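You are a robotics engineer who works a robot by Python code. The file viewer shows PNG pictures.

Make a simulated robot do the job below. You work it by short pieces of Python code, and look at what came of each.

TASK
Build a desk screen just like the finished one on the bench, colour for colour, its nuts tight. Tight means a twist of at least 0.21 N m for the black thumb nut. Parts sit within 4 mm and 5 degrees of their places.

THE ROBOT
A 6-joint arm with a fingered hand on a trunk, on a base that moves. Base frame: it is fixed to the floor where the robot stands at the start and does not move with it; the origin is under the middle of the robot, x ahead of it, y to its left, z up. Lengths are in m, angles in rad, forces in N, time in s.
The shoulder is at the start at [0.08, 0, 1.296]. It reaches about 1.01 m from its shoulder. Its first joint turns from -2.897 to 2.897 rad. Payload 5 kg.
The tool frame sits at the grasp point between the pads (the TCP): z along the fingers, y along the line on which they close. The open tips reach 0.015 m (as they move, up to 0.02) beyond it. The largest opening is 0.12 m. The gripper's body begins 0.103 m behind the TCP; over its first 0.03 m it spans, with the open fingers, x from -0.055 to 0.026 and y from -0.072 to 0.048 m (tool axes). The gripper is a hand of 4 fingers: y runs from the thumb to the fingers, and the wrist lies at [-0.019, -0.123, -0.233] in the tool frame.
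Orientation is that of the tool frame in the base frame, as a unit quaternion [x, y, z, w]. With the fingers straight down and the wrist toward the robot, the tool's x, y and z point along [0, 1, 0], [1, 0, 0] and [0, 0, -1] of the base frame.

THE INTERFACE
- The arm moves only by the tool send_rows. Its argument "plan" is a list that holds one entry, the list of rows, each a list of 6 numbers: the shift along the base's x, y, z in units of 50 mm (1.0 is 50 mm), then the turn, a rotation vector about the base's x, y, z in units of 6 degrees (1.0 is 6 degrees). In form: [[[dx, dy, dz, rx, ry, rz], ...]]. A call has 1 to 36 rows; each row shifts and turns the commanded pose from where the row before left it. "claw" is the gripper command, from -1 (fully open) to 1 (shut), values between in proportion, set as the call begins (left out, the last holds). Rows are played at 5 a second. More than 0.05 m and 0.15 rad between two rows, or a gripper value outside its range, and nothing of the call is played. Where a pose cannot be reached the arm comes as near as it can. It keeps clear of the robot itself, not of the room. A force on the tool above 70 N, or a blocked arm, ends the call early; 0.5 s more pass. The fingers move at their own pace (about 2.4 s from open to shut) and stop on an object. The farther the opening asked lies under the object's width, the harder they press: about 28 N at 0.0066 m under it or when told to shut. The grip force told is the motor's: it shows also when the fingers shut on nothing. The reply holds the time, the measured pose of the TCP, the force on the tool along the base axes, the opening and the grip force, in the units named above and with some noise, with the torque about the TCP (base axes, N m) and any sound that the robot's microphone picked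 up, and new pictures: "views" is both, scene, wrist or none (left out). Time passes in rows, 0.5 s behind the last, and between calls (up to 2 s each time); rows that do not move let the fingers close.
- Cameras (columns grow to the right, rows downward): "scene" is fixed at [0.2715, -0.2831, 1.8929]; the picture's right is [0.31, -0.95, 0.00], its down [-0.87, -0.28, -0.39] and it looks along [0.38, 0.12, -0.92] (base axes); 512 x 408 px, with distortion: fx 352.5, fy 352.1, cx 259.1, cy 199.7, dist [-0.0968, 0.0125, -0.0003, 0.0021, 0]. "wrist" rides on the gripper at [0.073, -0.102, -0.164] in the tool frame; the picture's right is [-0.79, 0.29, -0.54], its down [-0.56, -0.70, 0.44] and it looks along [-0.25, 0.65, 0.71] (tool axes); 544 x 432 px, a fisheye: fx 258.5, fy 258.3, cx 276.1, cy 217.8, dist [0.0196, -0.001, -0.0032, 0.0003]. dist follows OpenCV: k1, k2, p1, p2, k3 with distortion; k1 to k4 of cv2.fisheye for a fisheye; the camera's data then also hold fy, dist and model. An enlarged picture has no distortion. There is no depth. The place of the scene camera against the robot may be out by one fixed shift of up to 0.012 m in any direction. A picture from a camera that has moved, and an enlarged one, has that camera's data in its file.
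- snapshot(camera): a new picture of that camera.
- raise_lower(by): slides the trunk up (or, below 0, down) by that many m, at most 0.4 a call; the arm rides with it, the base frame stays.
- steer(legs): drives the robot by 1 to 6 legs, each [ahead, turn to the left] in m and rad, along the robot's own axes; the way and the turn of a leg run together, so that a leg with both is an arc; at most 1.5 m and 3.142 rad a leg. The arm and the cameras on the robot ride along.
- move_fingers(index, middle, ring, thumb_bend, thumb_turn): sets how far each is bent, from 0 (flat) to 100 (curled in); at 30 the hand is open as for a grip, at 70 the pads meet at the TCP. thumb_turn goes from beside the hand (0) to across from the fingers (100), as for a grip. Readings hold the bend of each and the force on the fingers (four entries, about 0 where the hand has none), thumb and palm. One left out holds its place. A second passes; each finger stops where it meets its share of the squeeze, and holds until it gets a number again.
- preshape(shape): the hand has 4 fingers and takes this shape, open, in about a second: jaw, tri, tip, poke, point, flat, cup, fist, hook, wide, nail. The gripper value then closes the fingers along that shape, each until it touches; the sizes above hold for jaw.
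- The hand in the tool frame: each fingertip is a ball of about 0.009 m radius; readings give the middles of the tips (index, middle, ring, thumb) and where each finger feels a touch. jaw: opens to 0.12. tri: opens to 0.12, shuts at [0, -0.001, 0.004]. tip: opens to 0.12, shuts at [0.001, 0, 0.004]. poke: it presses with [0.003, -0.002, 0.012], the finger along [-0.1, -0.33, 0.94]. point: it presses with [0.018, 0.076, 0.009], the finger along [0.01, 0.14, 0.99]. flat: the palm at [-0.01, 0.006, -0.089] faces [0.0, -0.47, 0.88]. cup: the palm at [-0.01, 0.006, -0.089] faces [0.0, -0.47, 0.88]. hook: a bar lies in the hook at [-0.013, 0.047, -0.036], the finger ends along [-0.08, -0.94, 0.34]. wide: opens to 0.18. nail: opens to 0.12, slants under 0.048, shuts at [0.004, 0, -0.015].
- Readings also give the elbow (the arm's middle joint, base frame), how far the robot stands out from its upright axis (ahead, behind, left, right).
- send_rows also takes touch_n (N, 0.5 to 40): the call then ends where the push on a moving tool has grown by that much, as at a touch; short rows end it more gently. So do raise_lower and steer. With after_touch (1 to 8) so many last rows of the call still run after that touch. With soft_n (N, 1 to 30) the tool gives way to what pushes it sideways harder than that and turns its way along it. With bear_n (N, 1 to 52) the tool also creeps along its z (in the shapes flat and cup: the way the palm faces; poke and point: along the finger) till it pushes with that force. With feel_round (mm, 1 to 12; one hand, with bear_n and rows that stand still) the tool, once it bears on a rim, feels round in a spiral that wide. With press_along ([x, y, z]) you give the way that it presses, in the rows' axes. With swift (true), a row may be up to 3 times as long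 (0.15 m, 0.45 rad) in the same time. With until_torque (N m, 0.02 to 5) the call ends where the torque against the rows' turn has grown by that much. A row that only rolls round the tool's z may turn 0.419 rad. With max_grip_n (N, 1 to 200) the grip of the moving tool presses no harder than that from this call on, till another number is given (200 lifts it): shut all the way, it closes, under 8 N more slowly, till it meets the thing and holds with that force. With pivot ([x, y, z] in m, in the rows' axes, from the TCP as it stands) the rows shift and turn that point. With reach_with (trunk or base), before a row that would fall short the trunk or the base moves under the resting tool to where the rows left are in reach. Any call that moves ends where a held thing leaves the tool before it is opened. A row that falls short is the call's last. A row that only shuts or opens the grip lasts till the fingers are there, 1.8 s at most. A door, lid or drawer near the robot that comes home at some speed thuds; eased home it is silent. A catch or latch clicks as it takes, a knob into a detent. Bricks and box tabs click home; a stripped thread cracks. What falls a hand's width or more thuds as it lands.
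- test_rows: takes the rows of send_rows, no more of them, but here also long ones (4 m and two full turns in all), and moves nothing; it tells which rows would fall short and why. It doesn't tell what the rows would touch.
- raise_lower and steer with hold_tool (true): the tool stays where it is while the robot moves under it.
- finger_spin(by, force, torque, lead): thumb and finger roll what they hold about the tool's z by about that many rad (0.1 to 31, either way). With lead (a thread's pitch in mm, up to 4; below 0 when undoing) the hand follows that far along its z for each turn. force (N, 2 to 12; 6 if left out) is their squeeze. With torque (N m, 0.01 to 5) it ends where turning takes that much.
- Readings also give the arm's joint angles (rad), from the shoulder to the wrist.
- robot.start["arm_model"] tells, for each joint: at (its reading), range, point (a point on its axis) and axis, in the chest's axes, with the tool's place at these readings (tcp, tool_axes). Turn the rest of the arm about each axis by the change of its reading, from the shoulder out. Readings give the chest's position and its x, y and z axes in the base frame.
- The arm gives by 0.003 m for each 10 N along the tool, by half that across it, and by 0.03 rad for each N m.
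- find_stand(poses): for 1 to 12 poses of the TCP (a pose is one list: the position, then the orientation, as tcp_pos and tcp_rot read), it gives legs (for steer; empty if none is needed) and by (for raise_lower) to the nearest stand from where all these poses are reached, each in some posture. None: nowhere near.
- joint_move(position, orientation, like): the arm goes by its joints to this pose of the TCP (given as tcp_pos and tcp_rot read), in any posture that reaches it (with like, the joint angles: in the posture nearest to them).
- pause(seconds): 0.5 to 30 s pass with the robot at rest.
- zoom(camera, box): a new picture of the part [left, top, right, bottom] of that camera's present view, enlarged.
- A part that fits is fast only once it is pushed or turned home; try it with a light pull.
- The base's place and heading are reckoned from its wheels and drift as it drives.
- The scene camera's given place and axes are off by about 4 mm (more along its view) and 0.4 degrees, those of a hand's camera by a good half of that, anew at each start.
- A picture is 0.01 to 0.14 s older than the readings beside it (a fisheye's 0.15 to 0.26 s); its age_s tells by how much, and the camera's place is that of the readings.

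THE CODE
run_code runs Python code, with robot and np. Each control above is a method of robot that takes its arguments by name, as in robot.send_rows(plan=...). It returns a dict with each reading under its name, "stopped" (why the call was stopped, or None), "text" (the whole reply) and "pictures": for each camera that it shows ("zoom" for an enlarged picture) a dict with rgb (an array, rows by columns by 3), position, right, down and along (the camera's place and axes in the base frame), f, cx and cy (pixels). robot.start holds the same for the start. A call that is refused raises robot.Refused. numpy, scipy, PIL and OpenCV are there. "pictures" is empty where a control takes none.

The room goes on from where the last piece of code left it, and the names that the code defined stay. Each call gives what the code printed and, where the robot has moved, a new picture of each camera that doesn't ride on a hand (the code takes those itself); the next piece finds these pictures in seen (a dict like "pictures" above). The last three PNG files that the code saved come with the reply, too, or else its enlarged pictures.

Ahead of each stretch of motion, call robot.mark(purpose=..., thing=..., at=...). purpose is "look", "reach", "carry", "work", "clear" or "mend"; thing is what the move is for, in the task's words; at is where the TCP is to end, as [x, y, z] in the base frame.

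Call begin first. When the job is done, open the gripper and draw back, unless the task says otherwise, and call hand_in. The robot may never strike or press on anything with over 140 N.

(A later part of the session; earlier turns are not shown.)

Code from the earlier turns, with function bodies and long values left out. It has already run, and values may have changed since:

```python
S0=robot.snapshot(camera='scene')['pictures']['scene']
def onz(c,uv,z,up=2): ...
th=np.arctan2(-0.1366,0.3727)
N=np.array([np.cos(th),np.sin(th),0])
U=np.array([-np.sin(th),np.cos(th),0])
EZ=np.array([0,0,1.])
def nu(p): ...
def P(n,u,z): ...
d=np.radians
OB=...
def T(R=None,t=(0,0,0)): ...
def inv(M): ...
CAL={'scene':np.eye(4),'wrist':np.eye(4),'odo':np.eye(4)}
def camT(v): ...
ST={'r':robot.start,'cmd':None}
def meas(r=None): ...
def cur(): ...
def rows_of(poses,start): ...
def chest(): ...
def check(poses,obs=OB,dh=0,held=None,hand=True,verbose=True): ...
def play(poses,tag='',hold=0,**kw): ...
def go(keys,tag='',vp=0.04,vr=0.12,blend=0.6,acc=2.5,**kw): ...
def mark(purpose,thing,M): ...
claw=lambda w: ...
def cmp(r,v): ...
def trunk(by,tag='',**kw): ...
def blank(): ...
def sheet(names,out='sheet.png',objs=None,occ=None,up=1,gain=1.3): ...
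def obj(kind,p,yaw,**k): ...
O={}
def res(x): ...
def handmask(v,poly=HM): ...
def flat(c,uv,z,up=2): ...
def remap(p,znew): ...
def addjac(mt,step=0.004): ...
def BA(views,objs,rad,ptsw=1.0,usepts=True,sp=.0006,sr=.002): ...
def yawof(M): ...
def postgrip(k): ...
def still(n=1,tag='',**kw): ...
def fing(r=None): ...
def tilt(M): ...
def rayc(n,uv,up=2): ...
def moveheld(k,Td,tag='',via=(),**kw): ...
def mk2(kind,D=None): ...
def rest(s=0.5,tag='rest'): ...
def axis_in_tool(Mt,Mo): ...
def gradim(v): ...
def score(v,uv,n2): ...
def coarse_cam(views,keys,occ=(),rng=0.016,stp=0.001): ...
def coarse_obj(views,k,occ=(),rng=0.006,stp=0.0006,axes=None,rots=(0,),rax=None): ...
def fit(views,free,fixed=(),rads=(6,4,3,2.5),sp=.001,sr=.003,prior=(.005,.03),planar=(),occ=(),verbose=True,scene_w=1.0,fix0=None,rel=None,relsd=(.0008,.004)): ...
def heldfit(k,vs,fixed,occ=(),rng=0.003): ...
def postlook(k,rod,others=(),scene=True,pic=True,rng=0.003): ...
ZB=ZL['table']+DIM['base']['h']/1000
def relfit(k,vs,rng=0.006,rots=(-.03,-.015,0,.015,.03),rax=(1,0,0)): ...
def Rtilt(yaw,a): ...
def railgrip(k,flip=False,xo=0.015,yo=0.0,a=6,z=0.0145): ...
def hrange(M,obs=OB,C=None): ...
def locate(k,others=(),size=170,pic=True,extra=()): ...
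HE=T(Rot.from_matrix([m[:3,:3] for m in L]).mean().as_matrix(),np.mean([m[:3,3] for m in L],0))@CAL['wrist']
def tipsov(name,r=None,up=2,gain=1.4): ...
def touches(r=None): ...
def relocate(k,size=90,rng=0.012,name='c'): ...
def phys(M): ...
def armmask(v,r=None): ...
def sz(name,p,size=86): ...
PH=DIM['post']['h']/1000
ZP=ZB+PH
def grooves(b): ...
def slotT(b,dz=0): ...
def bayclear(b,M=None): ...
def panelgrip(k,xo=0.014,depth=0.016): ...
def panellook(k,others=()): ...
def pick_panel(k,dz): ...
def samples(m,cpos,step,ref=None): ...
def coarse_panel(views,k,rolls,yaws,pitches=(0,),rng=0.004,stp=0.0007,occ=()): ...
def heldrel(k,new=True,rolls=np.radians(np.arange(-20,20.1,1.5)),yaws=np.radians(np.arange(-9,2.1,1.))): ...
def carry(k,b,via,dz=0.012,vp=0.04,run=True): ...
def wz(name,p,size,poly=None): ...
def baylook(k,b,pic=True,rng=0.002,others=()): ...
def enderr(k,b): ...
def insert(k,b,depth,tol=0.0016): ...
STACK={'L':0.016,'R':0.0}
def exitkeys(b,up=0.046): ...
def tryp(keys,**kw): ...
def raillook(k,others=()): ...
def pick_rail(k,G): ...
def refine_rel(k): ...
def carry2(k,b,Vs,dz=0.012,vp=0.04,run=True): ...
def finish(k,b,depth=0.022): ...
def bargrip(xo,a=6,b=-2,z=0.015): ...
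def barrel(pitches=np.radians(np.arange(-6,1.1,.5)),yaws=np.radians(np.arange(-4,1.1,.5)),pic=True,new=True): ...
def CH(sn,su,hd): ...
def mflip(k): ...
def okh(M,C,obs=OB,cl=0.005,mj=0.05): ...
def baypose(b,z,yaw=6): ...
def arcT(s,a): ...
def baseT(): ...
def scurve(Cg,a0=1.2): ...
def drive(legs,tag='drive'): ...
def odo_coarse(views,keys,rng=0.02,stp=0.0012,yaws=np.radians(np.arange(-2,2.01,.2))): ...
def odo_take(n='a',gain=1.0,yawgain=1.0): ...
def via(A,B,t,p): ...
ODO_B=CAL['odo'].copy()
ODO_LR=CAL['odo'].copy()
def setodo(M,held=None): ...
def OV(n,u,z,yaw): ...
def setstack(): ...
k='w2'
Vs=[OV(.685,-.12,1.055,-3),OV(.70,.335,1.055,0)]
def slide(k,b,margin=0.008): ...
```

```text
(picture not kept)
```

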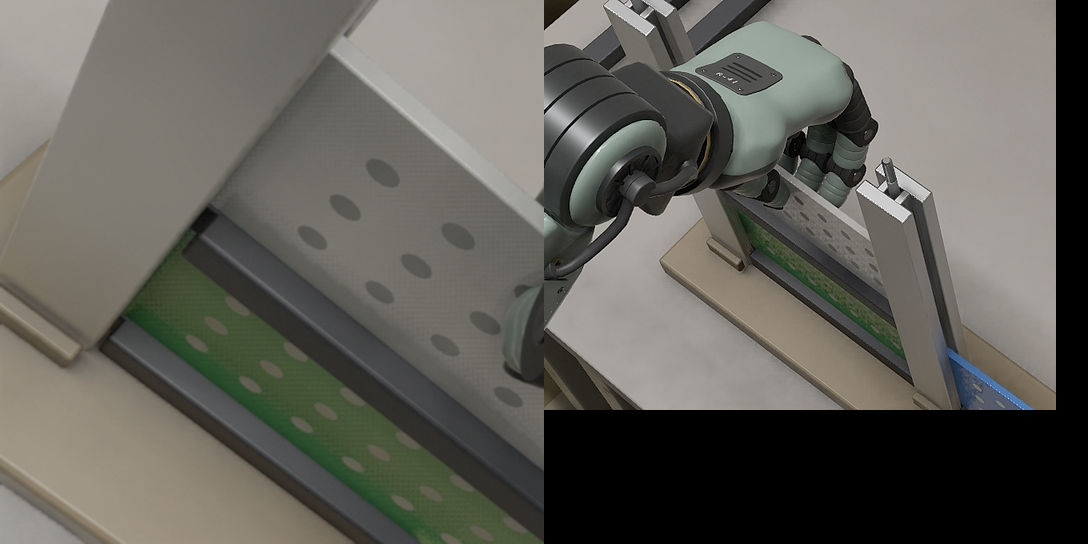

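```python
def HP(n,u,z,yaw,a=0): return T(Rtilt(th+d(yaw),d(a)),P(n,u,z))
setodo(ODO_B)
k='L2';G=phys(railgrip(k,mflip(k),xo=0.012,yo=0.002,z=.0155));Gb=ODO_B@inv(ODO_LR)@G
h0=ST['r']['chest position'][2];hg=1.30;A=T(None,EZ*(h0-hg+.035))@Gb;c=cur()
V1=T(None,EZ*.05+N*.006)@c;V2=HP(.79,.37,1.0,-5,2);V3=HP(.83,.51,.99,-55,4)
pp=tryp([V1,V2,V3,A],blend=0.8)
if pp:print([nu(M[:3,3]).round(3).tolist() for M in pp[:22:2]])
check([Gb],dh=hg-h0);check([T(None,EZ*.035)@Gb],dh=hg-h0)
```

```text
row 14 joint limit [-0.363   0.5061  0.      1.4551 -0.7126 -1.9873  1.6055]
row 15 joint limit [-0.3839  0.5531  0.      1.3161 -0.6886 -1.9959  1.7831]
row 16 joint limit [-0.4006  0.6103  0.      1.1588 -0.6482 -1.9929  1.9666]
19 rows; clear {'rL': (58, 9), 'h:rL': (53, 0), 'rM': (51, 0), 'h:rM': (58, 0), 'h:pL': (36, 0), 'pM': (41, 0), 'h:pM': (41, 0), 'h:panL': (5, 0), 'mast': (24, 0)} max dq [0.08 0.11 0.   0.16 0.11 0.09 0.18] q6 -2.0 -1.52 end q [-0.41  0.67  0.    0.99 -0.6  -1.97  2.14]
[[0.662, 0.356, 0.93], [0.702, 0.36, 0.977], [0.776, 0.373, 0.996], [0.801, 0.408, 0.997], [0.812, 0.446, 0.995], [0.822, 0.483, 0.992], [0.83, 0.519, 0.977], [0.831, 0.549, 0.94], [0.831, 0.58, 0.902], [0.832, 0.593, 0.885]]
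1 rows; clear {'h:table': (1, 0)} max dq  q6 -1.88 -1.88 end q [-0.41  0.68  0.    0.87 -0.58 -1.88  2.2 ]
1 rows; clear {'h:table': (36, 0)} max dq  q6 -1.97 -1.97 end q [-0.41  0.67  0.    0.99 -0.6  -1.97  2.14]
at 334 s; pictures: scene
```

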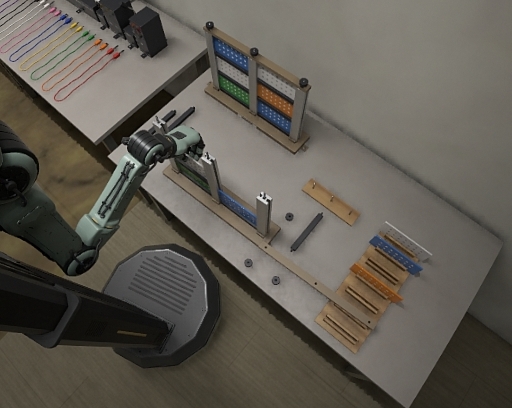

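```python
hg=1.312;A=T(None,EZ*(h0-hg+.03))@Gb
V1=T(None,EZ*.055+N*.003)@c;V2=HP(.79,.37,.995,-5,2);V3=HP(.83,.51,.955,-52,3)
pp=tryp([V1,V2,V3,A],blend=0.7);check([Gb],dh=hg-h0)
if pp:
    mark('clear','white panel',V1)
    r=still(1,'open',claw=claw(0.033))
    mark('reach','rail',G)
    r=play(pp,'over L2')
    if not r['stopped']:
        setodo(ODO_LR);r=trunk(hg-h0,'down');rest()
        t=raillook(k,['L1']);fing();print((nu((camT('a')@inv(HE))[:3,3]-cur()[:3,3])*1000).round(1))
```

```text
19 rows; clear {'rL': (48, 9), 'h:rL': (53, 0), 'rM': (51, 0), 'h:rM': (58, 0), 'h:pL': (36, 0), 'pM': (41, 0), 'h:pM': (40, 0), 'h:panL': (7, 0), 'mast': (23, 0)} max dq [0.09 0.11 0.   0.15 0.12 0.09 0.18] q6 -1.95 -1.52 end q [-0.41  0.68  0.    0.94 -0.59 -1.93  2.17]
1 rows; clear {'h:table': (1, 0)} max dq  q6 -1.85 -1.85 end q [-0.41  0.69  0.    0.83 -0.57 -1.85  2.23]
open t336.1 nuz [0.6602 0.3554 0.9205]  F [-0.1 -0.   0.3] M [ 0.01  0.03 -0.03] w 0.0334 g 0.0 h 1.414 stop: None
over L2 t340.3 nuz [0.8293 0.5932 0.8667]  err mm [-2.3 -0.2 -1.2] mrad [-1.  1. -1.] F [ 0.1 -0.2  0. ] M [-0.03 -0.01  0.01] w 0.0335 g 0.1 h 1.414 stop: None
down t342.1 nuz [0.8308 0.5984 0.7656]  err mm [-0.3  0.9 -0.3] mrad [1. 1. 1.] F [-0.7 -0.2 -0.8] M [0.   0.   0.03] w 0.0335 g 0.1 h 1.3116 stop: None
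rest t342.6 nuz [0.8309 0.5984 0.7652]  err mm [-0.2  0.9 -0.7] mrad [1. 1. 1.] F [-0.7  0.2  0.5] M [-0.   -0.02  0.04] w 0.0335 g 0.1 h 1.3116 stop: None
  fix [ 0.1  0.5  0.5 -0.4  0.3 -2. ] d [ 0.3  0.  -0.6] sd [0.2 0.2 2.4]
   a/L2:43/46 a/L1:16/31 c/L2:41/69 c/L1:51/72
  moved [ 0.3  0.   0.   0.   0.  -0.6] middle in tool [-15.2  -0.3  35.7] yaw in tool 0.0
   ff [0.0, 0.0, 0.0, 0.1, 0.1, 0.0] bend [59.0, 59.0, 59.0, 59.0, 100.0] tips [[7.7, 25.1, 3.9], [-14.6, 26.2, 3.9], [-36.4, 25.5, 0.0], [0.3, -26.8, 3.7]] []
[-0.5  1.5 -0.4]
at 343 s; pictures: scene, sheet.png
```

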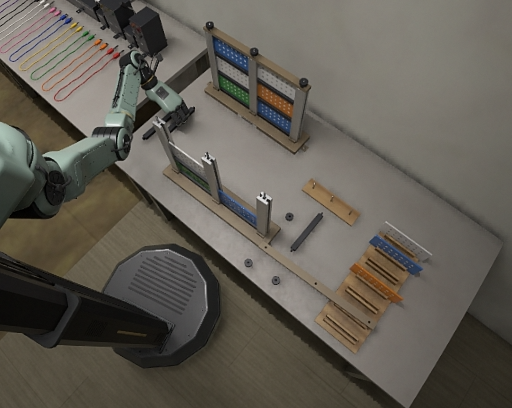

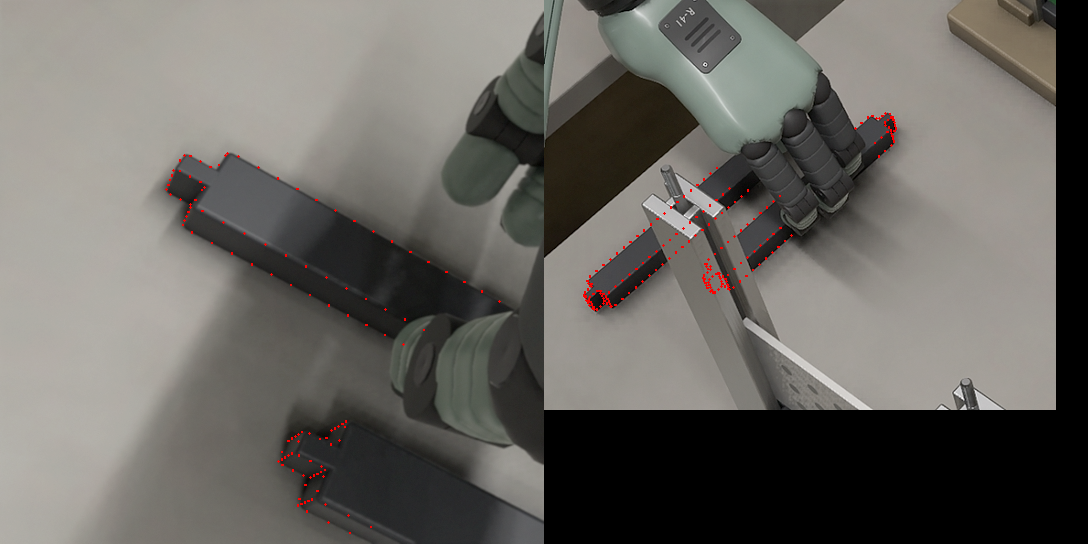

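```python
ok=pick_rail(k,G);print(ok)
if ok:
    mark('carry','rail',slotT('L',STACK['L']-PH+0.0155))
    r=trunk(1.495-ST['r']['chest position'][2],'lift');fing()
    heldrel(k,rolls=np.radians([-3,0,3]));refine_rel(k)
    setodo(ODO_B,k)
    Vs=[OV(.79,.52,1.02,-55),OV(.725,.35,1.05,-3)]
    carry2(k,'L',Vs,run=False)
```

```text
down t344.4 nuz [0.8301 0.596  0.7354]  err mm [-0.9 -1.5  1. ] mrad [-1.  1.  1.] F [-0.3  0.8  1.6] M [-0.02  0.07 -0.02] w 0.0336 g 0.0 h 1.3116 stop: None
   ff [0.0, 2.0, 0.1, 0.0, 0.1, 0.1] bend [59.0, 60.0, 59.0, 59.0, 100.0] tips [[7.7, 25.1, 3.9], [-14.3, 24.8, 4.3], [-36.4, 25.5, 0.0], [0.3, -26.8, 3.7]] ['touch: [-, [-0.0196, 0.0222, 0.0141], -, -]']
  middle in tool [-11.9  -0.6   6.8] 45 45
grip t346.1 nuz [0.8294 0.5976 0.7361]  err mm [-1.7  0.1  1.7] mrad [-0. -1.  1.] F [-0.1  0.9  4.4] M [-0.02 -0.02  0.04] w 0.0125 g 28.1 h 1.3116 stop: None
   ff [17.4, 7.2, 3.7, 0.0, 27.1, 0.1] bend [65.0, 66.0, 67.0, 65.0, 100.0] tips [[8.4, 15.6, 5.1], [-14.3, 15.8, 4.4], [-36.1, 14.5, -0.1], [1.5, -16.8, 2.9]] ['touch: [[0.0091, 0.0109, 0.0044], [-0.014, 0.0091, 0.0048], [-0.0361, 0.0079, 0.0005], [0.0007, -0.0102, 0.0031]]']
True
lift t348.9 nuz [0.8314 0.5975 0.9172]  err mm [ 0.4  0.1 -0.6] mrad [1. 1. 1.] F [-0.7 -0.4  0.4] M [0.   0.   0.02] w 0.0125 g 28.0 h 1.4935 stop: None
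   ff [17.3, 6.0, 3.4, 0.0, 26.9, 0.1] bend [65.0, 66.0, 67.0, 65.0, 100.0] tips [[8.4, 15.6, 5.1], [-14.3, 15.8, 4.4], [-36.1, 14.5, -0.1], [1.5, -16.8, 2.9]] ['touch: [[0.0081, 0.0102, 0.0047], [-0.0129, 0.0092, 0.0044], [-0.0362, 0.0074, -0.0005], [-0.0003, -0.0093, 0.0025]]']
  fix [ 0.6  0.9  0.4 -1.1  0.6 -0.2] d [ -1.7  -1.9   1.7 -14.8  25.6 -10.4] sd [0.6 0.4 0.7 3.3 8.7 2.4]
   a/L2:35/36 b/L2:22/24 c/L2:63/68
  [0.8207 0.5985 0.8992] yaw -95.7 tilt [ 0.51 -1.42] in tool [-12.2  -2.3   4.6] [   -1.1    57.5   217.   2353.9 -1338.   1020.8]
  fix [ 0.7  0.8  0.3 -1.1  0.7 -0.4] d [ 0.1 -0.1  0.1 -0.1  1.6  0.1] sd [0.6 0.4 0.8 3.3 8.7 2.4]
   a/L2:35/36 b/L2:22/24 c/L2:63/68
  [0.8207 0.5984 0.8994] yaw -95.7 tilt [ 0.51 -1.52] [   -1.1    57.5   217.   2352.5 -1337.5  1022.7]
18 rows; clear {'h:rL': (3, 17), 'h:rM': (5, 17), 'h:pL': (12, 17), 'h:pM': (12, 17), 'mast': (41, 17)} max dq [0.12 0.08 0.   0.19 0.14 0.05 0.17] q6 -1.91 -1.64 end q [ 0.4  -0.19  0.    2.48  0.22 -1.64 -0.09]
at 349 s; pictures: scene, sheet.png
```

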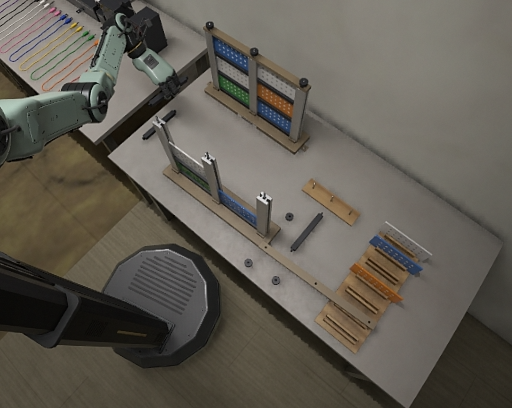

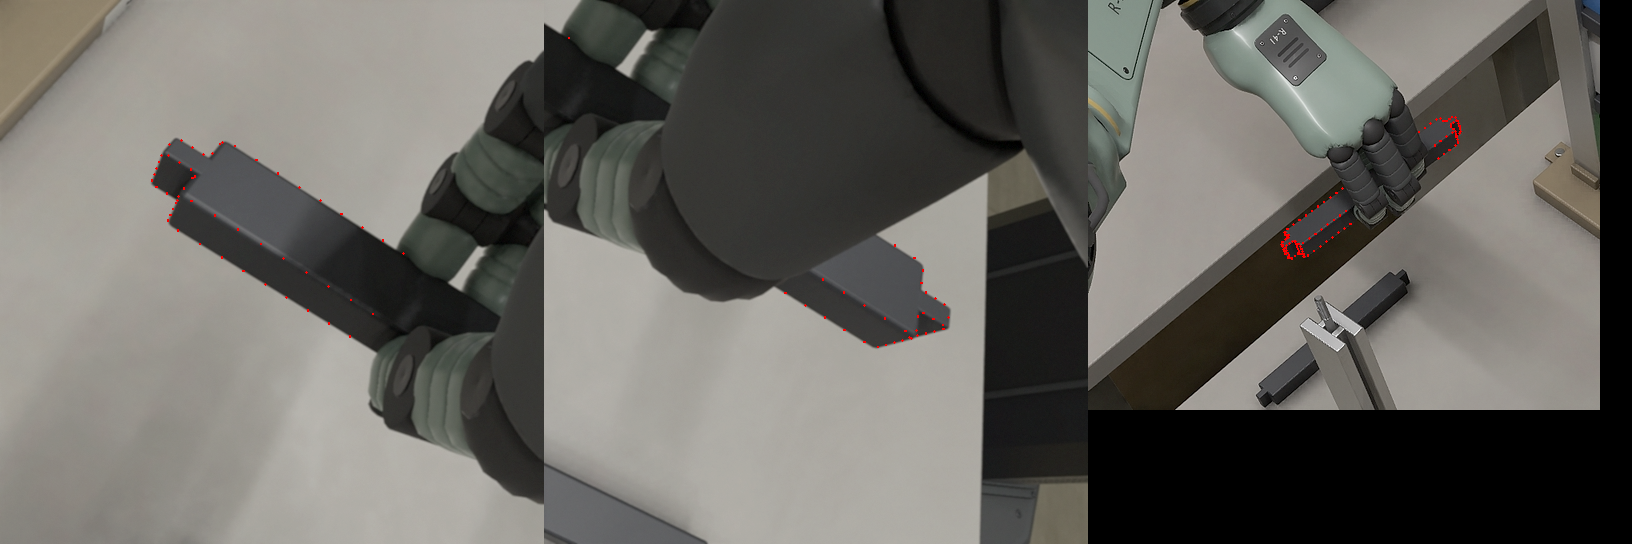

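```python
ODO_B=T(None,U*.002)@ODO_B;setodo(ODO_B,k)
Vs=[OV(.79,.52,1.02,-55),OV(.725,.345,1.05,-2)]
if carry2(k,'L',Vs):
    S=baylook(k,'L')
```

```text
18 rows; clear {'h:rL': (3, 17), 'h:rM': (5, 17), 'h:pL': (12, 17), 'h:pM': (12, 17), 'mast': (42, 17)} max dq [0.12 0.08 0.   0.19 0.15 0.05 0.17] q6 -1.91 -1.64 end q [ 0.41 -0.19  0.    2.48  0.23 -1.64 -0.09]
over bay t353.2 nuz [0.6584 0.355  1.0556]  err mm [-0.5  1.2  0.5] mrad [ 3. -1.  3.] F [ 0.3  0.1 -0.4] M [ 0.02  0.02 -0.01] w 0.0125 g 27.7 h 1.4935 stop: None
  fix [-1.3  2.   2.5 -0.3 10.7 -5. ] d [ 0.4  0.1 -3.7 -9.8  6.7 -0.2 -0.   0.1 -2.3 -0.  -0.   0.5] sd [0.2 0.1 0.3 3.4 5.2 2.  0.1 0.1 2.4 0.1 0.1 3.5]
   a/L2:29/30 a/p1:63/90 b/L2:34/36 b/p1:148/202 b/p2:18/45 b/base:24/55 b2/L2:21/23 b2/p2:59/97 b2/base:27/42 b2/p3:45/80 c/L2:48/53 c/p1:95/139 c/p2:110/126 c/base:50/64 d/L2:37/41 d/p1:45/69 d/p2:3/3
  ends (across, along, up) L [ 0.5 -0.3  8.6] R [ 0.4 -0.3 11.5] roll -0.0 gap 175.1 posts [([0.6601, 0.4442], 0.2), ([0.6584, 0.2432], 0.1)]
  rel [   -1.4    57.6   217.4  2340.4 -1334.7  1019.2]
at 353 s; pictures: scene, sheet.png
```

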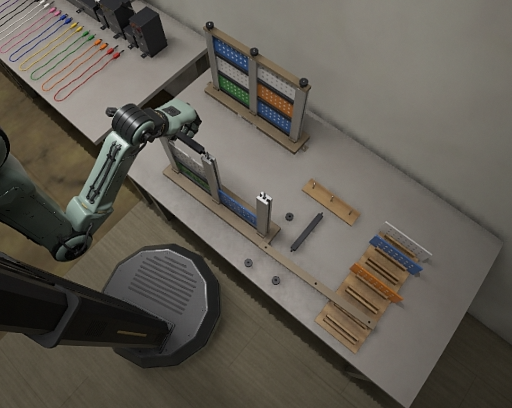

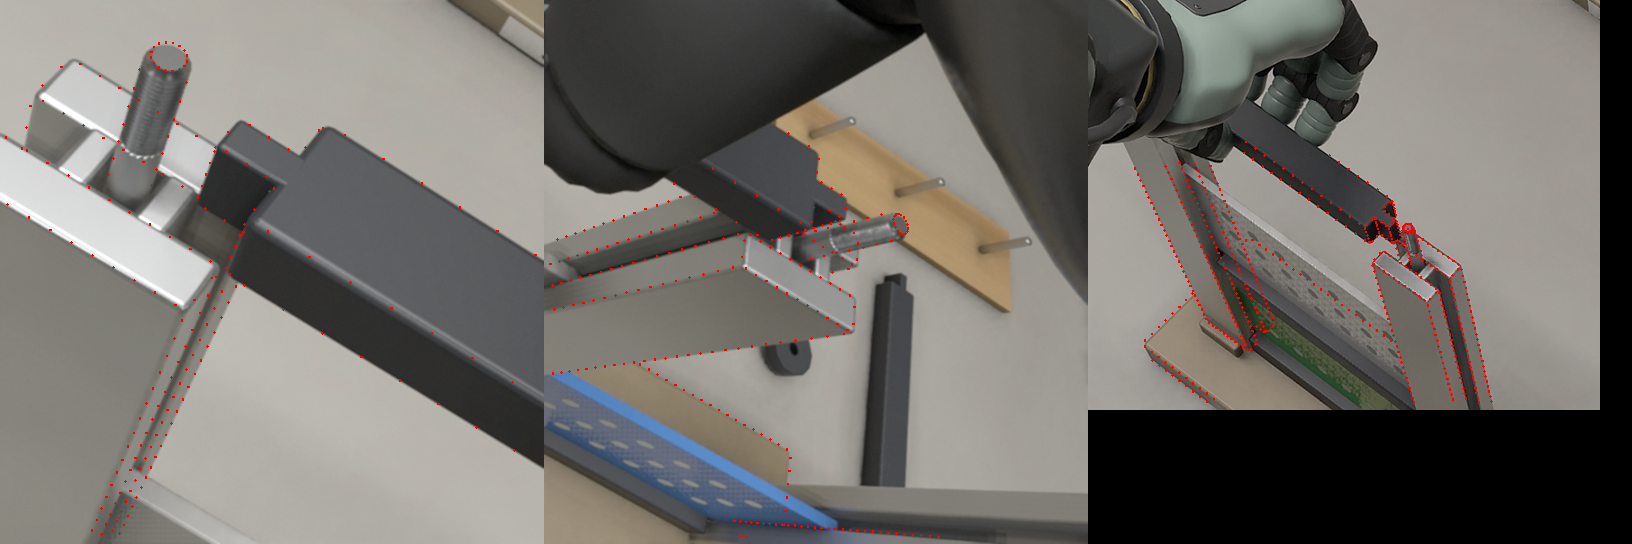

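```python
ok=finish(k,'L');print(STACK)
```

```text
align t354.3 nuz [0.6574 0.3535 1.0483]  err mm [-0.9 -0.3 -0.4] mrad [1. 3. 2.] F [ 0.2 -0.7 -0.6] M [0.02 0.02 0.02] w 0.0125 g 28.3 h 1.4935 stop: None
  ends (across, along, up) L [-0.3 -0.4  4.5] R [ 0.  -0.4  3.8] roll 0.2 gap 175.0 posts [([0.6602, 0.4442], 0.2), ([0.6584, 0.2432], 0.1)]
  rel [   -1.3    57.6   217.3  2341.6 -1336.8  1020.8]
enter t356.2 nuz [0.6571 0.3547 1.0239]  err mm [-1.4  0.4  1.4] mrad [4. 1. 4.] F [-0.1 -0.3 -1.4] M [ 0.05 -0.    0.  ] w 0.0125 g 28.0 h 1.4935 stop: None
   ff [16.6, 6.3, 4.0, 0.1, 26.7, 0.0] bend [65.0, 66.0, 67.0, 65.0, 100.0] tips [[6.9, 16.0, 4.9], [-14.2, 14.4, 3.5], [-36.1, 14.5, -0.1], [-0.2, -17.0, 2.8]] ['touch: [[0.008, 0.0098, 0.0047], [-0.0127, 0.0092, 0.0037], [-0.0352, 0.0083, -0.0008], [-0.0001, -0.0102, 0.0025]]']
  hand clear (np.float64(14.4), np.float64(39.4))
slide t357.6 nuz [0.6578 0.3544 0.9547]  err mm [-0.6  0.2 -0.6] mrad [4. 1. 4.] F [ 0.2  0.3 -0.2] M [-0.03 -0.    0.01] w 0.0124 g 27.8 h 1.4284 stop: None
seat t359.1 nuz [0.6574 0.355  0.9469]  F [0.3 0.  0.1] M [-0.04  0.02  0.02] w 0.0125 g 27.9 h 1.4283 stop: stopped in row 5: the force on the tool changed by as much as was asked; the commanded pose now lies on the row's line, as far along as the tool got
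  above its place by 0.2 mm
done True
{'L': 0.20800000000000002, 'R': 0.096}
at 359 s; pictures: scene, none.png, sheet.png
```

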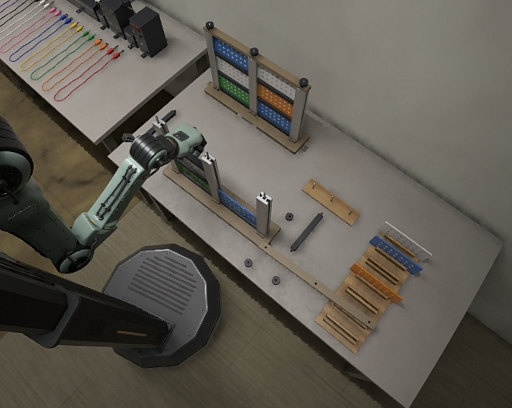

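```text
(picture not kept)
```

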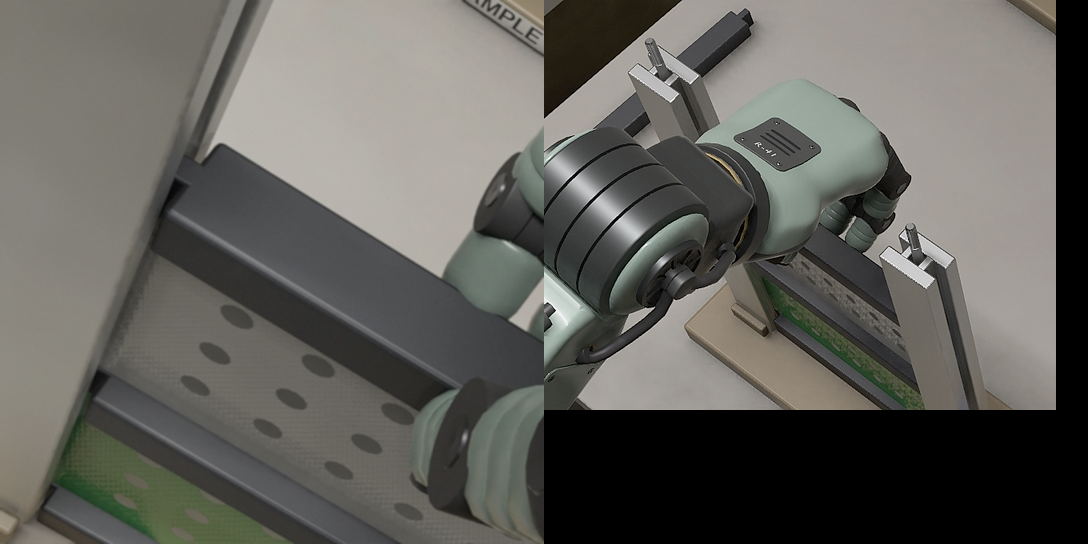

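```python
print([nu(onz(S0,np.array(p)*2,0.72)).round(2) for p in[(150,56),(97,143),(205,55),(108,155)]])
k='L1';G=phys(railgrip(k,mflip(k),xo=0.012,yo=0.0,z=.0155));Gb=ODO_B@inv(ODO_LR)@G;print(okh(Gb,chest()))
h0=ST['r']['chest position'][2];hg=1.335;A=T(None,EZ*(h0-hg+.028))@Gb;c=cur()
V1=T(None,EZ*.05+N*.003)@c;V2=HP(.78,.38,1.01,-5,3);V3=HP(.79,.54,.95,-52,3)
pp=tryp([V1,V2,V3,A],blend=0.7);check([Gb],dh=hg-h0);check([T(None,EZ*.028)@Gb],dh=hg-h0)
```

```text
[array([1.  , 0.97, 0.72]), array([0.54, 0.8 , 0.72]), array([1.16, 0.77, 0.72]), array([0.53, 0.72, 0.72])]
(np.float64(1.31), np.float64(1.34))
row 15 joint limit [-0.507   0.5113  0.      1.2418 -0.6422 -1.9908  1.9742]
19 rows; clear {'rL': (45, 7), 'h:rL': (53, 6), 'rM': (43, 0), 'h:rM': (41, 0), 'pL': (58, 8), 'h:pL': (48, 6), 'pM': (43, 0), 'h:pM': (27, 0), 'h:panL': (12, 0), 'mast': (20, 0)} max dq [0.1  0.11 0.   0.16 0.14 0.09 0.18] q6 -1.99 -1.52 end q [-0.54  0.65  0.    0.91 -0.53 -1.96  2.33]
1 rows; clear {'h:table': (1, 0)} max dq  q6 -1.87 -1.87 end q [-0.54  0.67  0.    0.79 -0.51 -1.87  2.38]
1 rows; clear {'h:table': (29, 0)} max dq  q6 -1.96 -1.96 end q [-0.54  0.65  0.    0.91 -0.53 -1.96  2.33]
at 359 s; pictures: scene
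```

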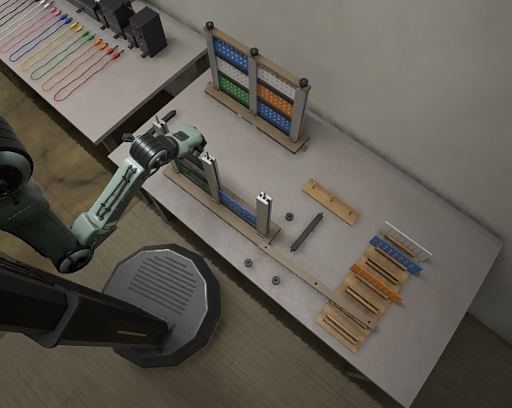

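```python
hg=1.338;A=T(None,EZ*(h0-hg+.026))@Gb;V3=HP(.795,.545,.935,-50,3)
pp=tryp([V1,V2,V3,A],blend=0.7)
if pp:
    mark('clear','rail',V1)
    r=still(1,'open',claw=claw(0.036))
    mark('reach','rail',G)
    r=play(pp,'over L1')
    if not r['stopped']:
        setodo(ODO_LR);r=trunk(hg-h0,'down');rest()
        t=raillook(k,[]);fing();print((nu((camT('a')@inv(HE))[:3,3]-cur()[:3,3])*1000).round(1))
```

```text
19 rows; clear {'rL': (43, 7), 'h:rL': (54, 5), 'rM': (43, 0), 'h:rM': (41, 0), 'pL': (54, 8), 'h:pL': (48, 6), 'pM': (43, 0), 'h:pM': (27, 0), 'h:panL': (12, 0), 'mast': (20, 0)} max dq [0.11 0.11 0.   0.15 0.14 0.09 0.18] q6 -1.97 -1.52 end q [-0.54  0.65  0.    0.89 -0.53 -1.95  2.34]
open t360.7 nuz [0.6576 0.3551 0.9466]  F [1.  0.2 0.7] M [ 0.04 -0.01  0.  ] w 0.0352 g 0.2 h 1.4284 stop: None
over L1 t365.1 nuz [0.7719 0.6496 0.8542]  err mm [-0.2 -0.3  2. ] mrad [-6. -0. -3.] F [ 0.1  0.7 -0.2] M [-0.   -0.02  0.  ] w 0.0346 g 0.1 h 1.4284 stop: None
down t366.7 nuz [0.7709 0.6519 0.7647]  err mm [-0.7 -0.1  2.8] mrad [-6. -0. -3.] F [-0.4 -1.  -0.2] M [ 0.01 -0.01 -0.01] w 0.0346 g 0.0 h 1.3384 stop: None
rest t367.2 nuz [0.771  0.6519 0.7643]  err mm [-0.6 -0.1  2.4] mrad [-6.  2. -1.] F [ 0.5  0.4 -0.1] M [0.   0.   0.01] w 0.0346 g 0.0 h 1.3384 stop: None
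  fix [ 0.3  1.3 -0.1 -2.   0.5 -2. ] d [ 0.4 -0.1 -0.6] sd [0.2 0.2 1.9]
   a/L1:41/47 c/L1:62/70
  moved [ 0.4 -0.1  0.   0.   0.  -0.6] middle in tool [-15.9   0.8  32.9] yaw in tool -0.1
   ff [0.1, 0.0, 0.0, 0.0, 0.0, 0.0] bend [58.0, 58.0, 58.0, 59.0, 100.0] tips [[7.2, 27.5, 5.3], [-13.5, 27.2, 4.7], [-36.2, 27.1, 0.0], [0.0, -29.0, 3.5]] []
[0.3 0.6 0.9]
at 367 s; pictures: scene, sheet.png
```

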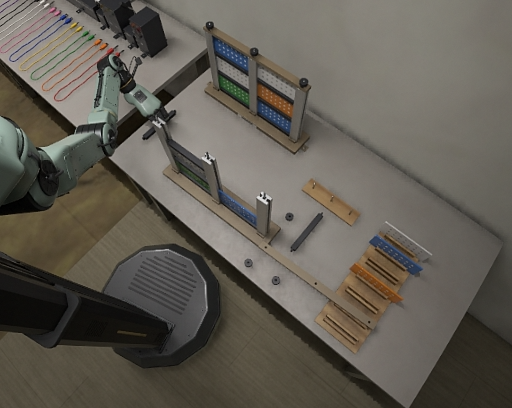

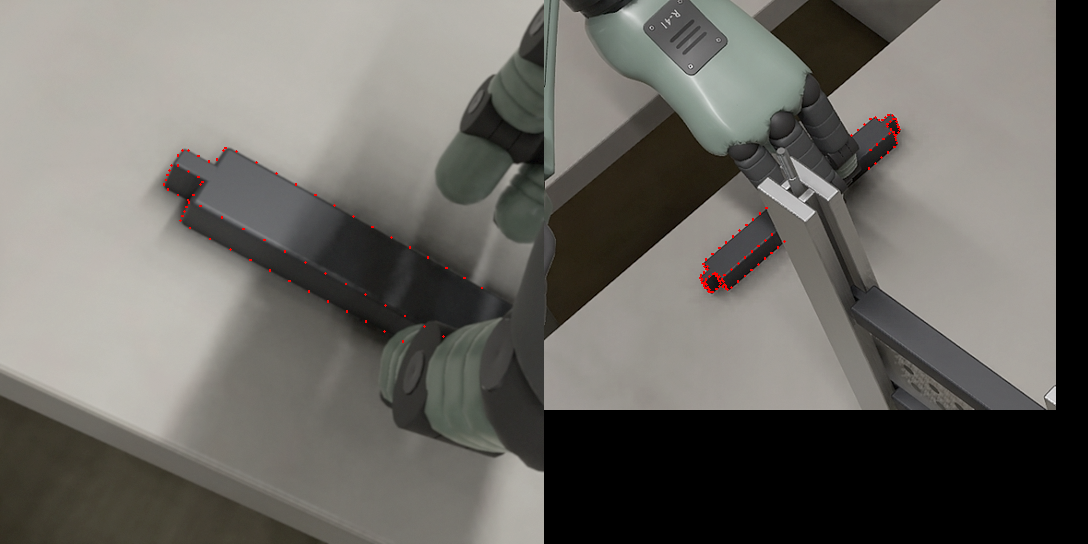

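```python
ok=pick_rail(k,G);print(ok)
if ok:
    mark('carry','rail',slotT('R',STACK['R']-PH+0.0155))
    r=trunk(1.52-ST['r']['chest position'][2],'lift');fing()
    heldrel(k,rolls=np.radians([-3,0,3]));refine_rel(k)
    setodo(ODO_B,k)
    Vs=[OV(.775,.50,1.025,-50),OV(.745,.30,1.055,-8),OV(.72,.145,1.055,0)]
    carry2(k,'R',Vs,run=False)
```

```text
down t368.9 nuz [0.7709 0.652  0.7375]  err mm [-0.6  0.   3.1] mrad [-6.  4. -3.] F [0.2 0.2 1.7] M [-0.02 -0.02  0.03] w 0.0347 g 0.1 h 1.3384 stop: None
   ff [0.1, 0.9, 0.0, 0.1, 0.0, 0.1] bend [58.0, 58.0, 58.0, 59.0, 100.0] tips [[7.2, 27.5, 5.3], [-13.5, 27.2, 4.7], [-36.2, 27.1, 0.0], [0.0, -29.0, 3.5]] ['touch: [-, [-0.0192, 0.0241, 0.0144], -, -]']
  middle in tool [-13.1   1.3   7.1] 46 47
grip t370.4 nuz [0.7708 0.6521 0.7371]  err mm [-0.7  0.1  2.7] mrad [-8.  1. -1.] F [0.4 0.5 0.7] M [-0.04 -0.    0.01] w 0.0138 g 27.9 h 1.3384 stop: None
   ff [15.8, 7.2, 2.4, 0.0, 25.7, 0.0] bend [64.0, 66.0, 67.0, 66.0, 100.0] tips [[6.8, 17.7, 5.2], [-13.8, 16.0, 4.5], [-36.6, 13.7, 0.4], [0.5, -15.8, 2.8]] ['touch: [[0.0071, 0.0116, 0.005], [-0.0126, 0.0094, 0.0038], [-0.0346, 0.0068, 0.0003], [0.0003, -0.0089, 0.0019]]']
True
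lift t373.2 nuz [0.7722 0.6531 0.9167]  err mm [0.7 1.1 0.7] mrad [-7.  4.  1.] F [ 0.2  0.5 -0.9] M [-0.03  0.01  0.02] w 0.0136 g 28.4 h 1.5194 stop: None
   ff [16.3, 7.2, 4.1, 0.0, 27.5, 0.0] bend [65.0, 66.0, 67.0, 65.0, 100.0] tips [[9.7, 17.2, 5.3], [-13.8, 16.0, 4.5], [-36.3, 14.9, 0.3], [0.4, -17.0, 2.9]] ['touch: [[0.0097, 0.0107, 0.0036], [-0.0135, 0.0091, 0.0045], [-0.0355, 0.0078, 0.0], [-0.0006, -0.0104, 0.0036]]']
  fix [ 0.3  0.3  1.6  1.  -0.9 -0.1] d [-1.2 -0.7  1.9  4.5 19.4 -5.8] sd [0.7 0.3 0.7 3.  8.4 2.3]
   a/L1:35/36 b/L1:17/23 c/L1:64/70
  [0.762  0.6528 0.8988] yaw -96.0 tilt [-0.31 -0.99] in tool [-12.   -2.    4.9] [   -1.5    57.2   217.4  2361.8 -1341.4  1039.4]
  fix [ 0.4  0.2  1.6  1.1 -0.8 -0.1] d [ 0.1 -0.   0.1  8.7  1.1  7. ] sd [0.6 0.3 0.7 3.  8.5 2.3]
   a/L1:35/36 b/L1:18/23 c/L1:64/70
  [0.7619 0.6527 0.8989] yaw -96.0 tilt [-0.31 -1.05] [   -1.5    57.2   217.4  2360.8 -1341.1  1040.7]
21 rows; clear {'h:rL': (37, 7), 'h:rM': (4, 20), 'h:rR': (5, 20), 'h:pL': (26, 6), 'h:pM': (12, 20), 'h:pR': (12, 20)} max dq [0.15 0.09 0.   0.2  0.16 0.06 0.2 ] q6 -1.93 -1.57 end q [ 1.03  0.01  0.    2.19  0.55 -1.75 -0.59]
at 373 s; pictures: scene, sheet.png
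```

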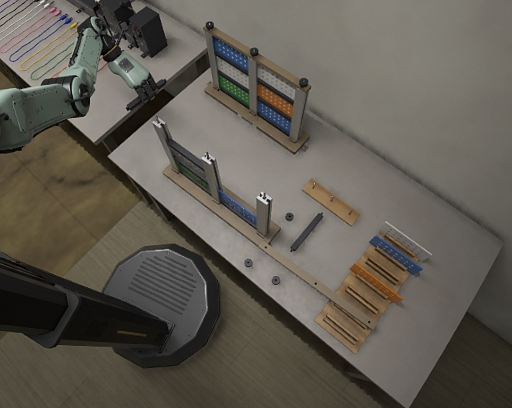

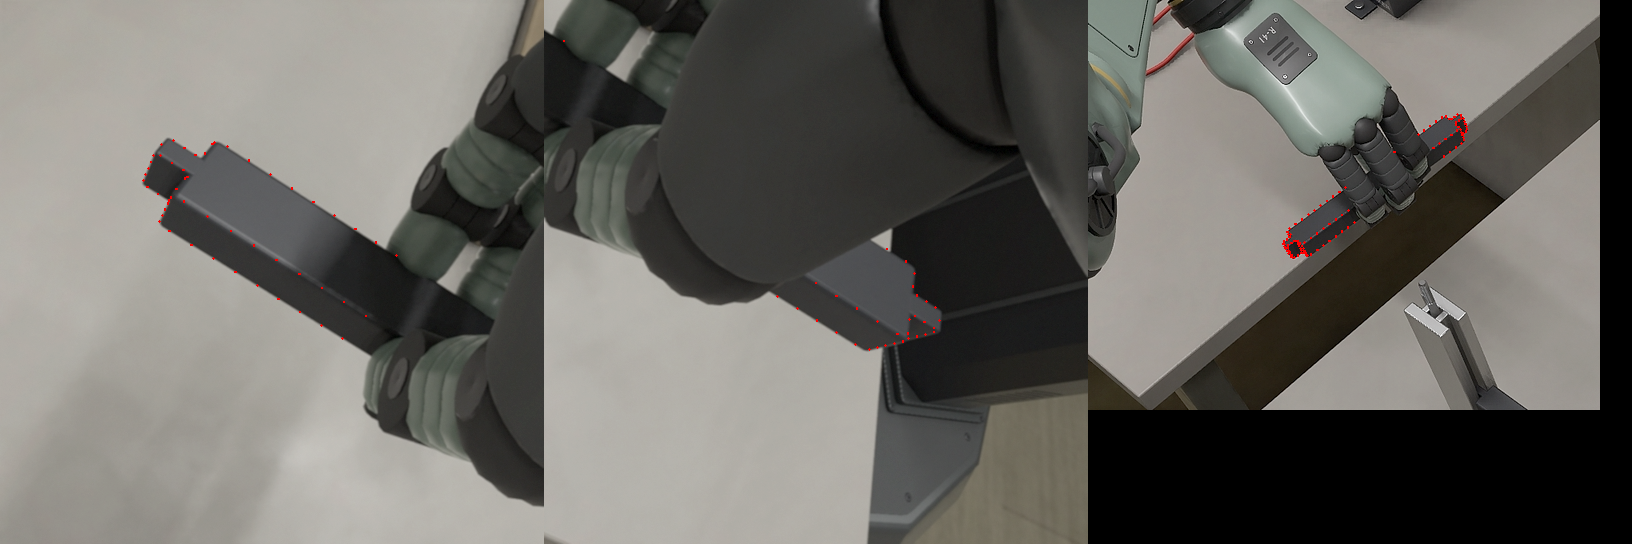

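```python
if carry2(k,'R',Vs):
    S=baylook(k,'R')
```

```text
21 rows; clear {'h:rL': (37, 7), 'h:rM': (4, 20), 'h:rR': (5, 20), 'h:pL': (26, 6), 'h:pM': (12, 20), 'h:pR': (12, 20)} max dq [0.15 0.09 0.   0.2  0.16 0.06 0.2 ] q6 -1.93 -1.57 end q [ 1.03  0.01  0.    2.19  0.55 -1.75 -0.59]
over bay t378.2 nuz [0.6582 0.1513 1.0559]  err mm [ 0.  -1.4  2.3] mrad [-6. -3. -1.] F [ 0.2 -0.6 -0.4] M [-0.01  0.02  0.  ] w 0.0136 g 27.8 h 1.5195 stop: None
  fix [ 0.1  2.2  1.3 -4.   5.3  4.2] d [ 0.5 -0.7 -2.3  1.7 -4.3 -7.7 -0.  -0.1  9.1  0.1  0.   1.7] sd [0.2 0.1 0.3 4.3 5.1 2.5 0.1 0.1 2.7 0.1 0.1 3.3]
   a/L1:27/30 a/p2:74/102 b/L1:35/36 b/p2:141/198 b/p3:35/64 b/base:52/57 b2/L1:20/22 b2/p3:67/95 c/L1:41/47 c/p2:11/26 c/p3:109/136 c/base:58/61 d/L1:14/14
  ends (across, along, up) L [ 1.7 -2.9 10.2] R [-0.5 -2.9 12.5] roll 0.1 gap 174.4 posts [([0.6584, 0.2431], 0.6), ([0.6595, 0.0427], -0.4)]
  rel [   -1.1    57.6   217.9  2358.7 -1336.5  1034.7]
at 378 s; pictures: scene, sheet.png
```

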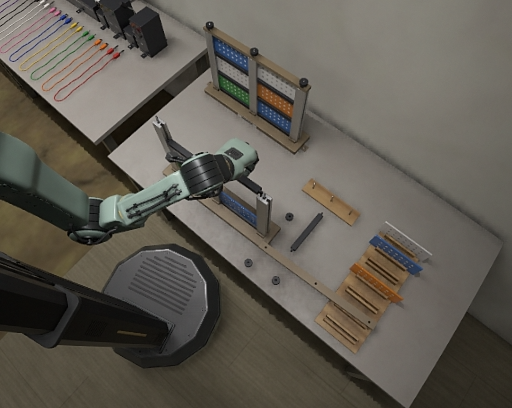

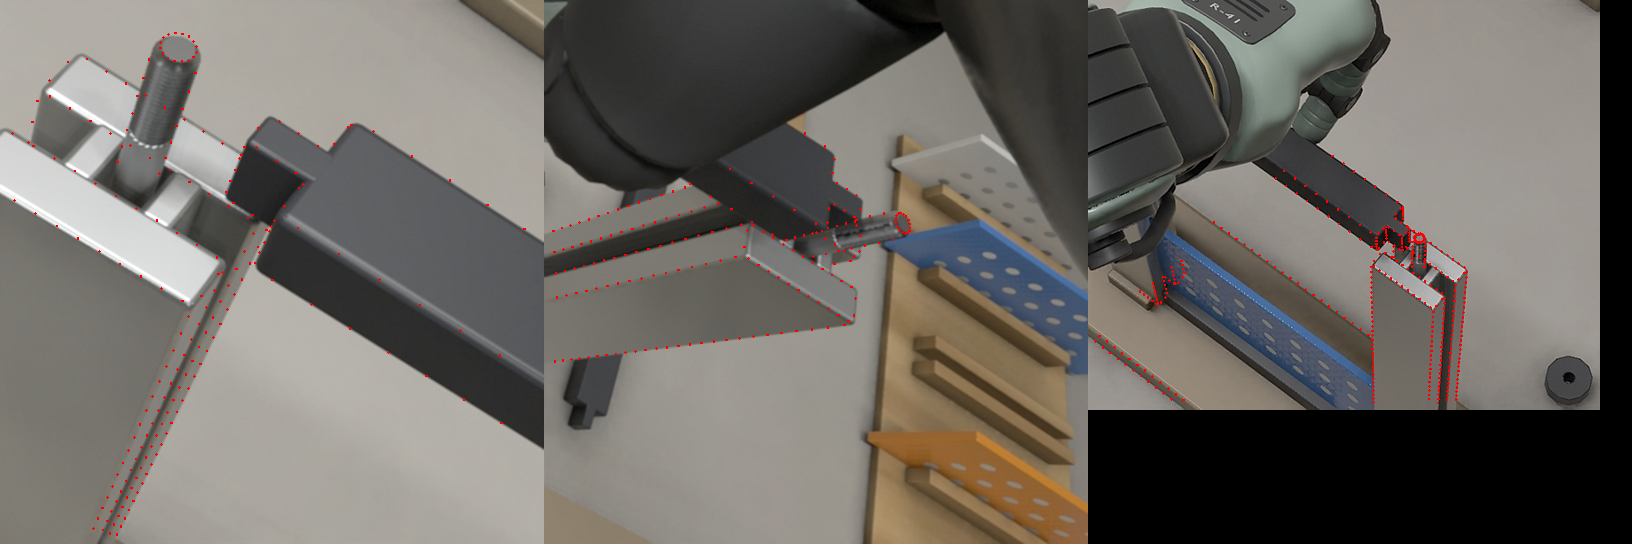

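```python
Hd=inv(O[k]['T'])@cur();e=slotT('R',-0.022)@Hd;dz=ZP-0.022-(ZB+STACK['R'])
for f in(.5,1):check([T(None,-EZ*dz*f)@e],dh=-dz*f)
ok=finish(k,'R');print(STACK)
```

```text
1 rows; clear {'rR': (42, 0), 'h:rR': (45, 0), 'h:pM': (49, 0), 'pR': (33, 0), 'h:pR': (28, 0)} max dq  q6 -1.67 -1.67 end q [ 1.03 -0.03  0.    2.12  0.56 -1.67 -0.65]
1 rows; clear {'rR': (42, 0), 'h:rR': (45, 0), 'h:pM': (49, 0), 'pR': (24, 0), 'h:pR': (28, 0), 'h:panR': (14, 0)} max dq  q6 -1.67 -1.67 end q [ 1.03 -0.03  0.    2.12  0.56 -1.67 -0.65]
align t379.3 nuz [0.6579 0.154  1.0475]  err mm [ 0.5 -1.3  1.5] mrad [-5. -4. -3.] F [ 0.1  0.4 -0.2] M [ 0.01  0.04 -0.03] w 0.0136 g 28.2 h 1.5195 stop: None
  ends (across, along, up) L [-0.3  0.   2.3] R [-0.2  0.   3.1] roll 0.0 gap 174.5 posts [([0.6584, 0.2431], 0.5), ([0.6593, 0.0426], -0.4)]
  rel [   -1.3    57.6   218.   2356.7 -1332.4  1029.7]
enter t380.9 nuz [0.658  0.1547 1.0246]  err mm [ 0.3 -0.5  3.3] mrad [ 1. -6. -4.] F [ 0.3 -0.5  0.7] M [0. 0. 0.] w 0.0136 g 28.1 h 1.5179 stop: None
   ff [16.0, 6.9, 3.9, 0.0, 27.1, 0.0] bend [65.0, 66.0, 67.0, 65.0, 100.0] tips [[8.0, 16.5, 4.9], [-13.8, 16.0, 4.5], [-35.9, 14.4, -0.7], [0.2, -15.3, 2.8]] ['touch: [[0.0078, 0.0102, 0.004], [-0.0142, 0.0087, 0.0049], [-0.0351, 0.0087, 0.0001], [-0.0008, -0.0098, 0.0028]]']
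  hand clear (np.float64(17.2), np.float64(38.6))
slide t383.3 nuz [0.6578 0.1546 0.8602]  err mm [ 0.1 -0.6  2.1] mrad [-1. -4. -5.] F [-0.1  0.4 -0.8] M [ 0.07  0.01 -0.05] w 0.0134 g 28.0 h 1.3591 stop: None
seat t384.9 nuz [0.6581 0.1553 0.8534]  F [-0.9 -0.   1.5] M [ 0.    0.   -0.01] w 0.0129 g 28.0 h 1.3591 stop: stopped in row 5: the force on the tool changed by as much as was asked; the commanded pose now lies on the row's line, as far along as the tool got
  above its place by 1.2 mm
done True
{'L': 0.20800000000000002, 'R': 0.112}
at 385 s; pictures: scene, none.png, sheet.png
```

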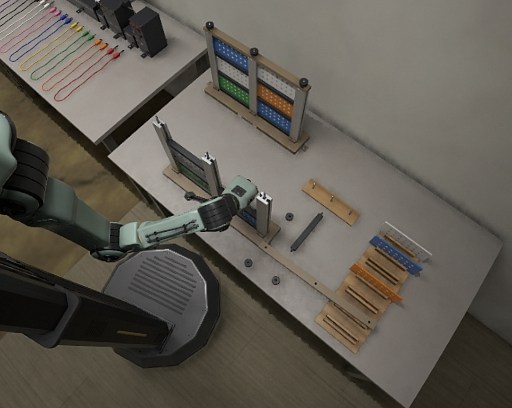

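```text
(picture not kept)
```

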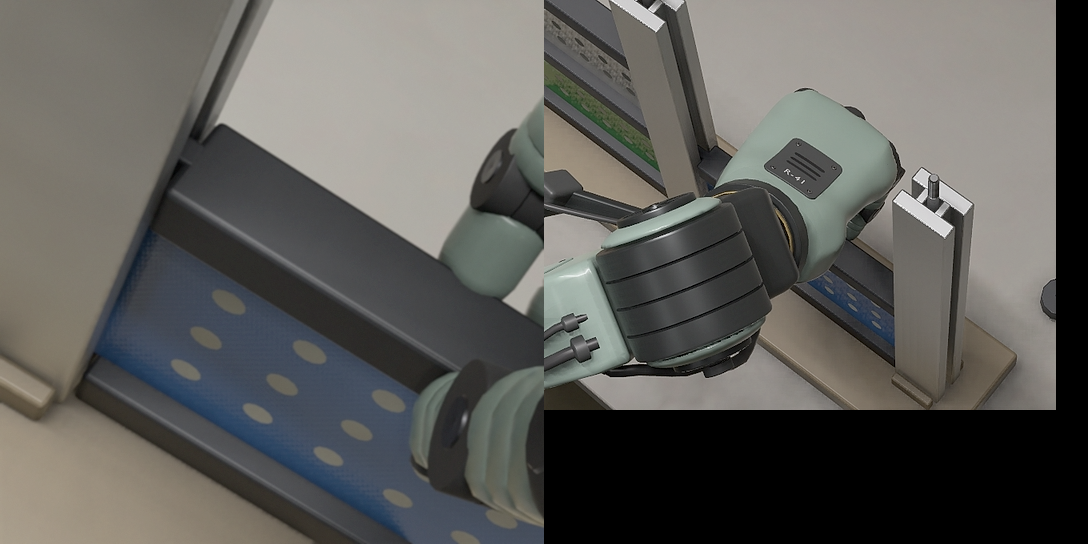

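```python
OBF=dict(OB);OBF['panL']=([.649,.26,.7],[.669,.425,1.025]);OBF['panR']=([.649,.06,.7],[.669,.225,1.025]);OBF.pop('bar')
OBR=dict(OB);OBR['panR']=([.649,.06,.7],[.669,.225,.93])
HS=np.arange(1.0,1.561,0.02)
def rng_(M,C,obs):
    o=okh(M,C,obs,cl=0.012);return '%.2f-%.2f'%o if o else '   --    '
PC={'o':(panelgrip('o'),OB),'b1':(panelgrip('b1'),OBR),'w1':(panelgrip('w1'),OBR),'R1':(phys(railgrip('R1',True,xo=0.012,z=.0155)),OBR),
 'Rr':(HP(.659,.155,1.055,5,6),OB),'Rp':(HP(.659,.157,1.11,8),OB),'Lp':(HP(.659,.357,1.11,8),OB),'bar':(HP(.618,-.19,.752,5,6),OBF),'barT':(HP(.659,.255,1.09,5,6),OBF)}
print(' '*16,'  '.join('%-9s'%k for k in PC))
for sn,su,hd in[(.24,.05,20),(.24,.05,45),(.26,.03,45),(.28,.0,45),(.24,.0,45),(.22,-.02,45),(.28,.05,45),(.30,.05,45)]:
    C=CH(sn,su,hd);print('%-16s'%str((sn,su,hd)),'  '.join(rng_(M,C,ob) for M,ob in PC.values()))
```

```text
o          b1         w1         R1         Rr         Rp         Lp         bar        barT     
(0.24, 0.05, 20) 1.06-1.50  1.02-1.36  1.00-1.26  1.30-1.36  1.42-1.56  1.48-1.56  1.46-1.56  1.16-1.56  1.44-1.56
(0.24, 0.05, 45) 1.06-1.50  1.02-1.36  1.00-1.26  1.30-1.36  1.42-1.56  1.48-1.56  1.46-1.56  1.16-1.56  1.44-1.56
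(0.26, 0.03, 45) 1.10-1.52  1.06-1.40  1.02-1.32  1.32-1.40  1.42-1.56  1.48-1.56  1.46-1.56  1.16-1.56  1.46-1.56
(0.28, 0.0, 45)  1.12-1.56  1.12-1.46  1.08-1.38  1.32-1.44  1.44-1.56  1.48-1.56  1.48-1.56  1.18-1.56  1.46-1.56
(0.24, 0.0, 45)  1.08-1.54  1.08-1.42  1.04-1.32  1.30-1.38  1.42-1.56  1.48-1.56  1.46-1.56  1.16-1.56  1.44-1.56
(0.22, -0.02, 45) 1.08-1.52  1.10-1.40  1.06-1.30  1.28-1.38  1.40-1.56  1.46-1.56  1.44-1.56  1.14-1.56  1.44-1.56
(0.28, 0.05, 45) 1.10-1.52  1.04-1.42  1.00-1.32  1.34-1.42  1.46-1.56  1.50-1.56  1.48-1.56  1.18-1.56  1.46-1.56
(0.3, 0.05, 45)  1.12-1.54  1.06-1.44  1.02-1.36  1.36-1.44  1.48-1.56  1.54-1.56  1.48-1.56  1.20-1.56  1.46-1.56
at 385 s; pictures: none, as the robot has not moved
```

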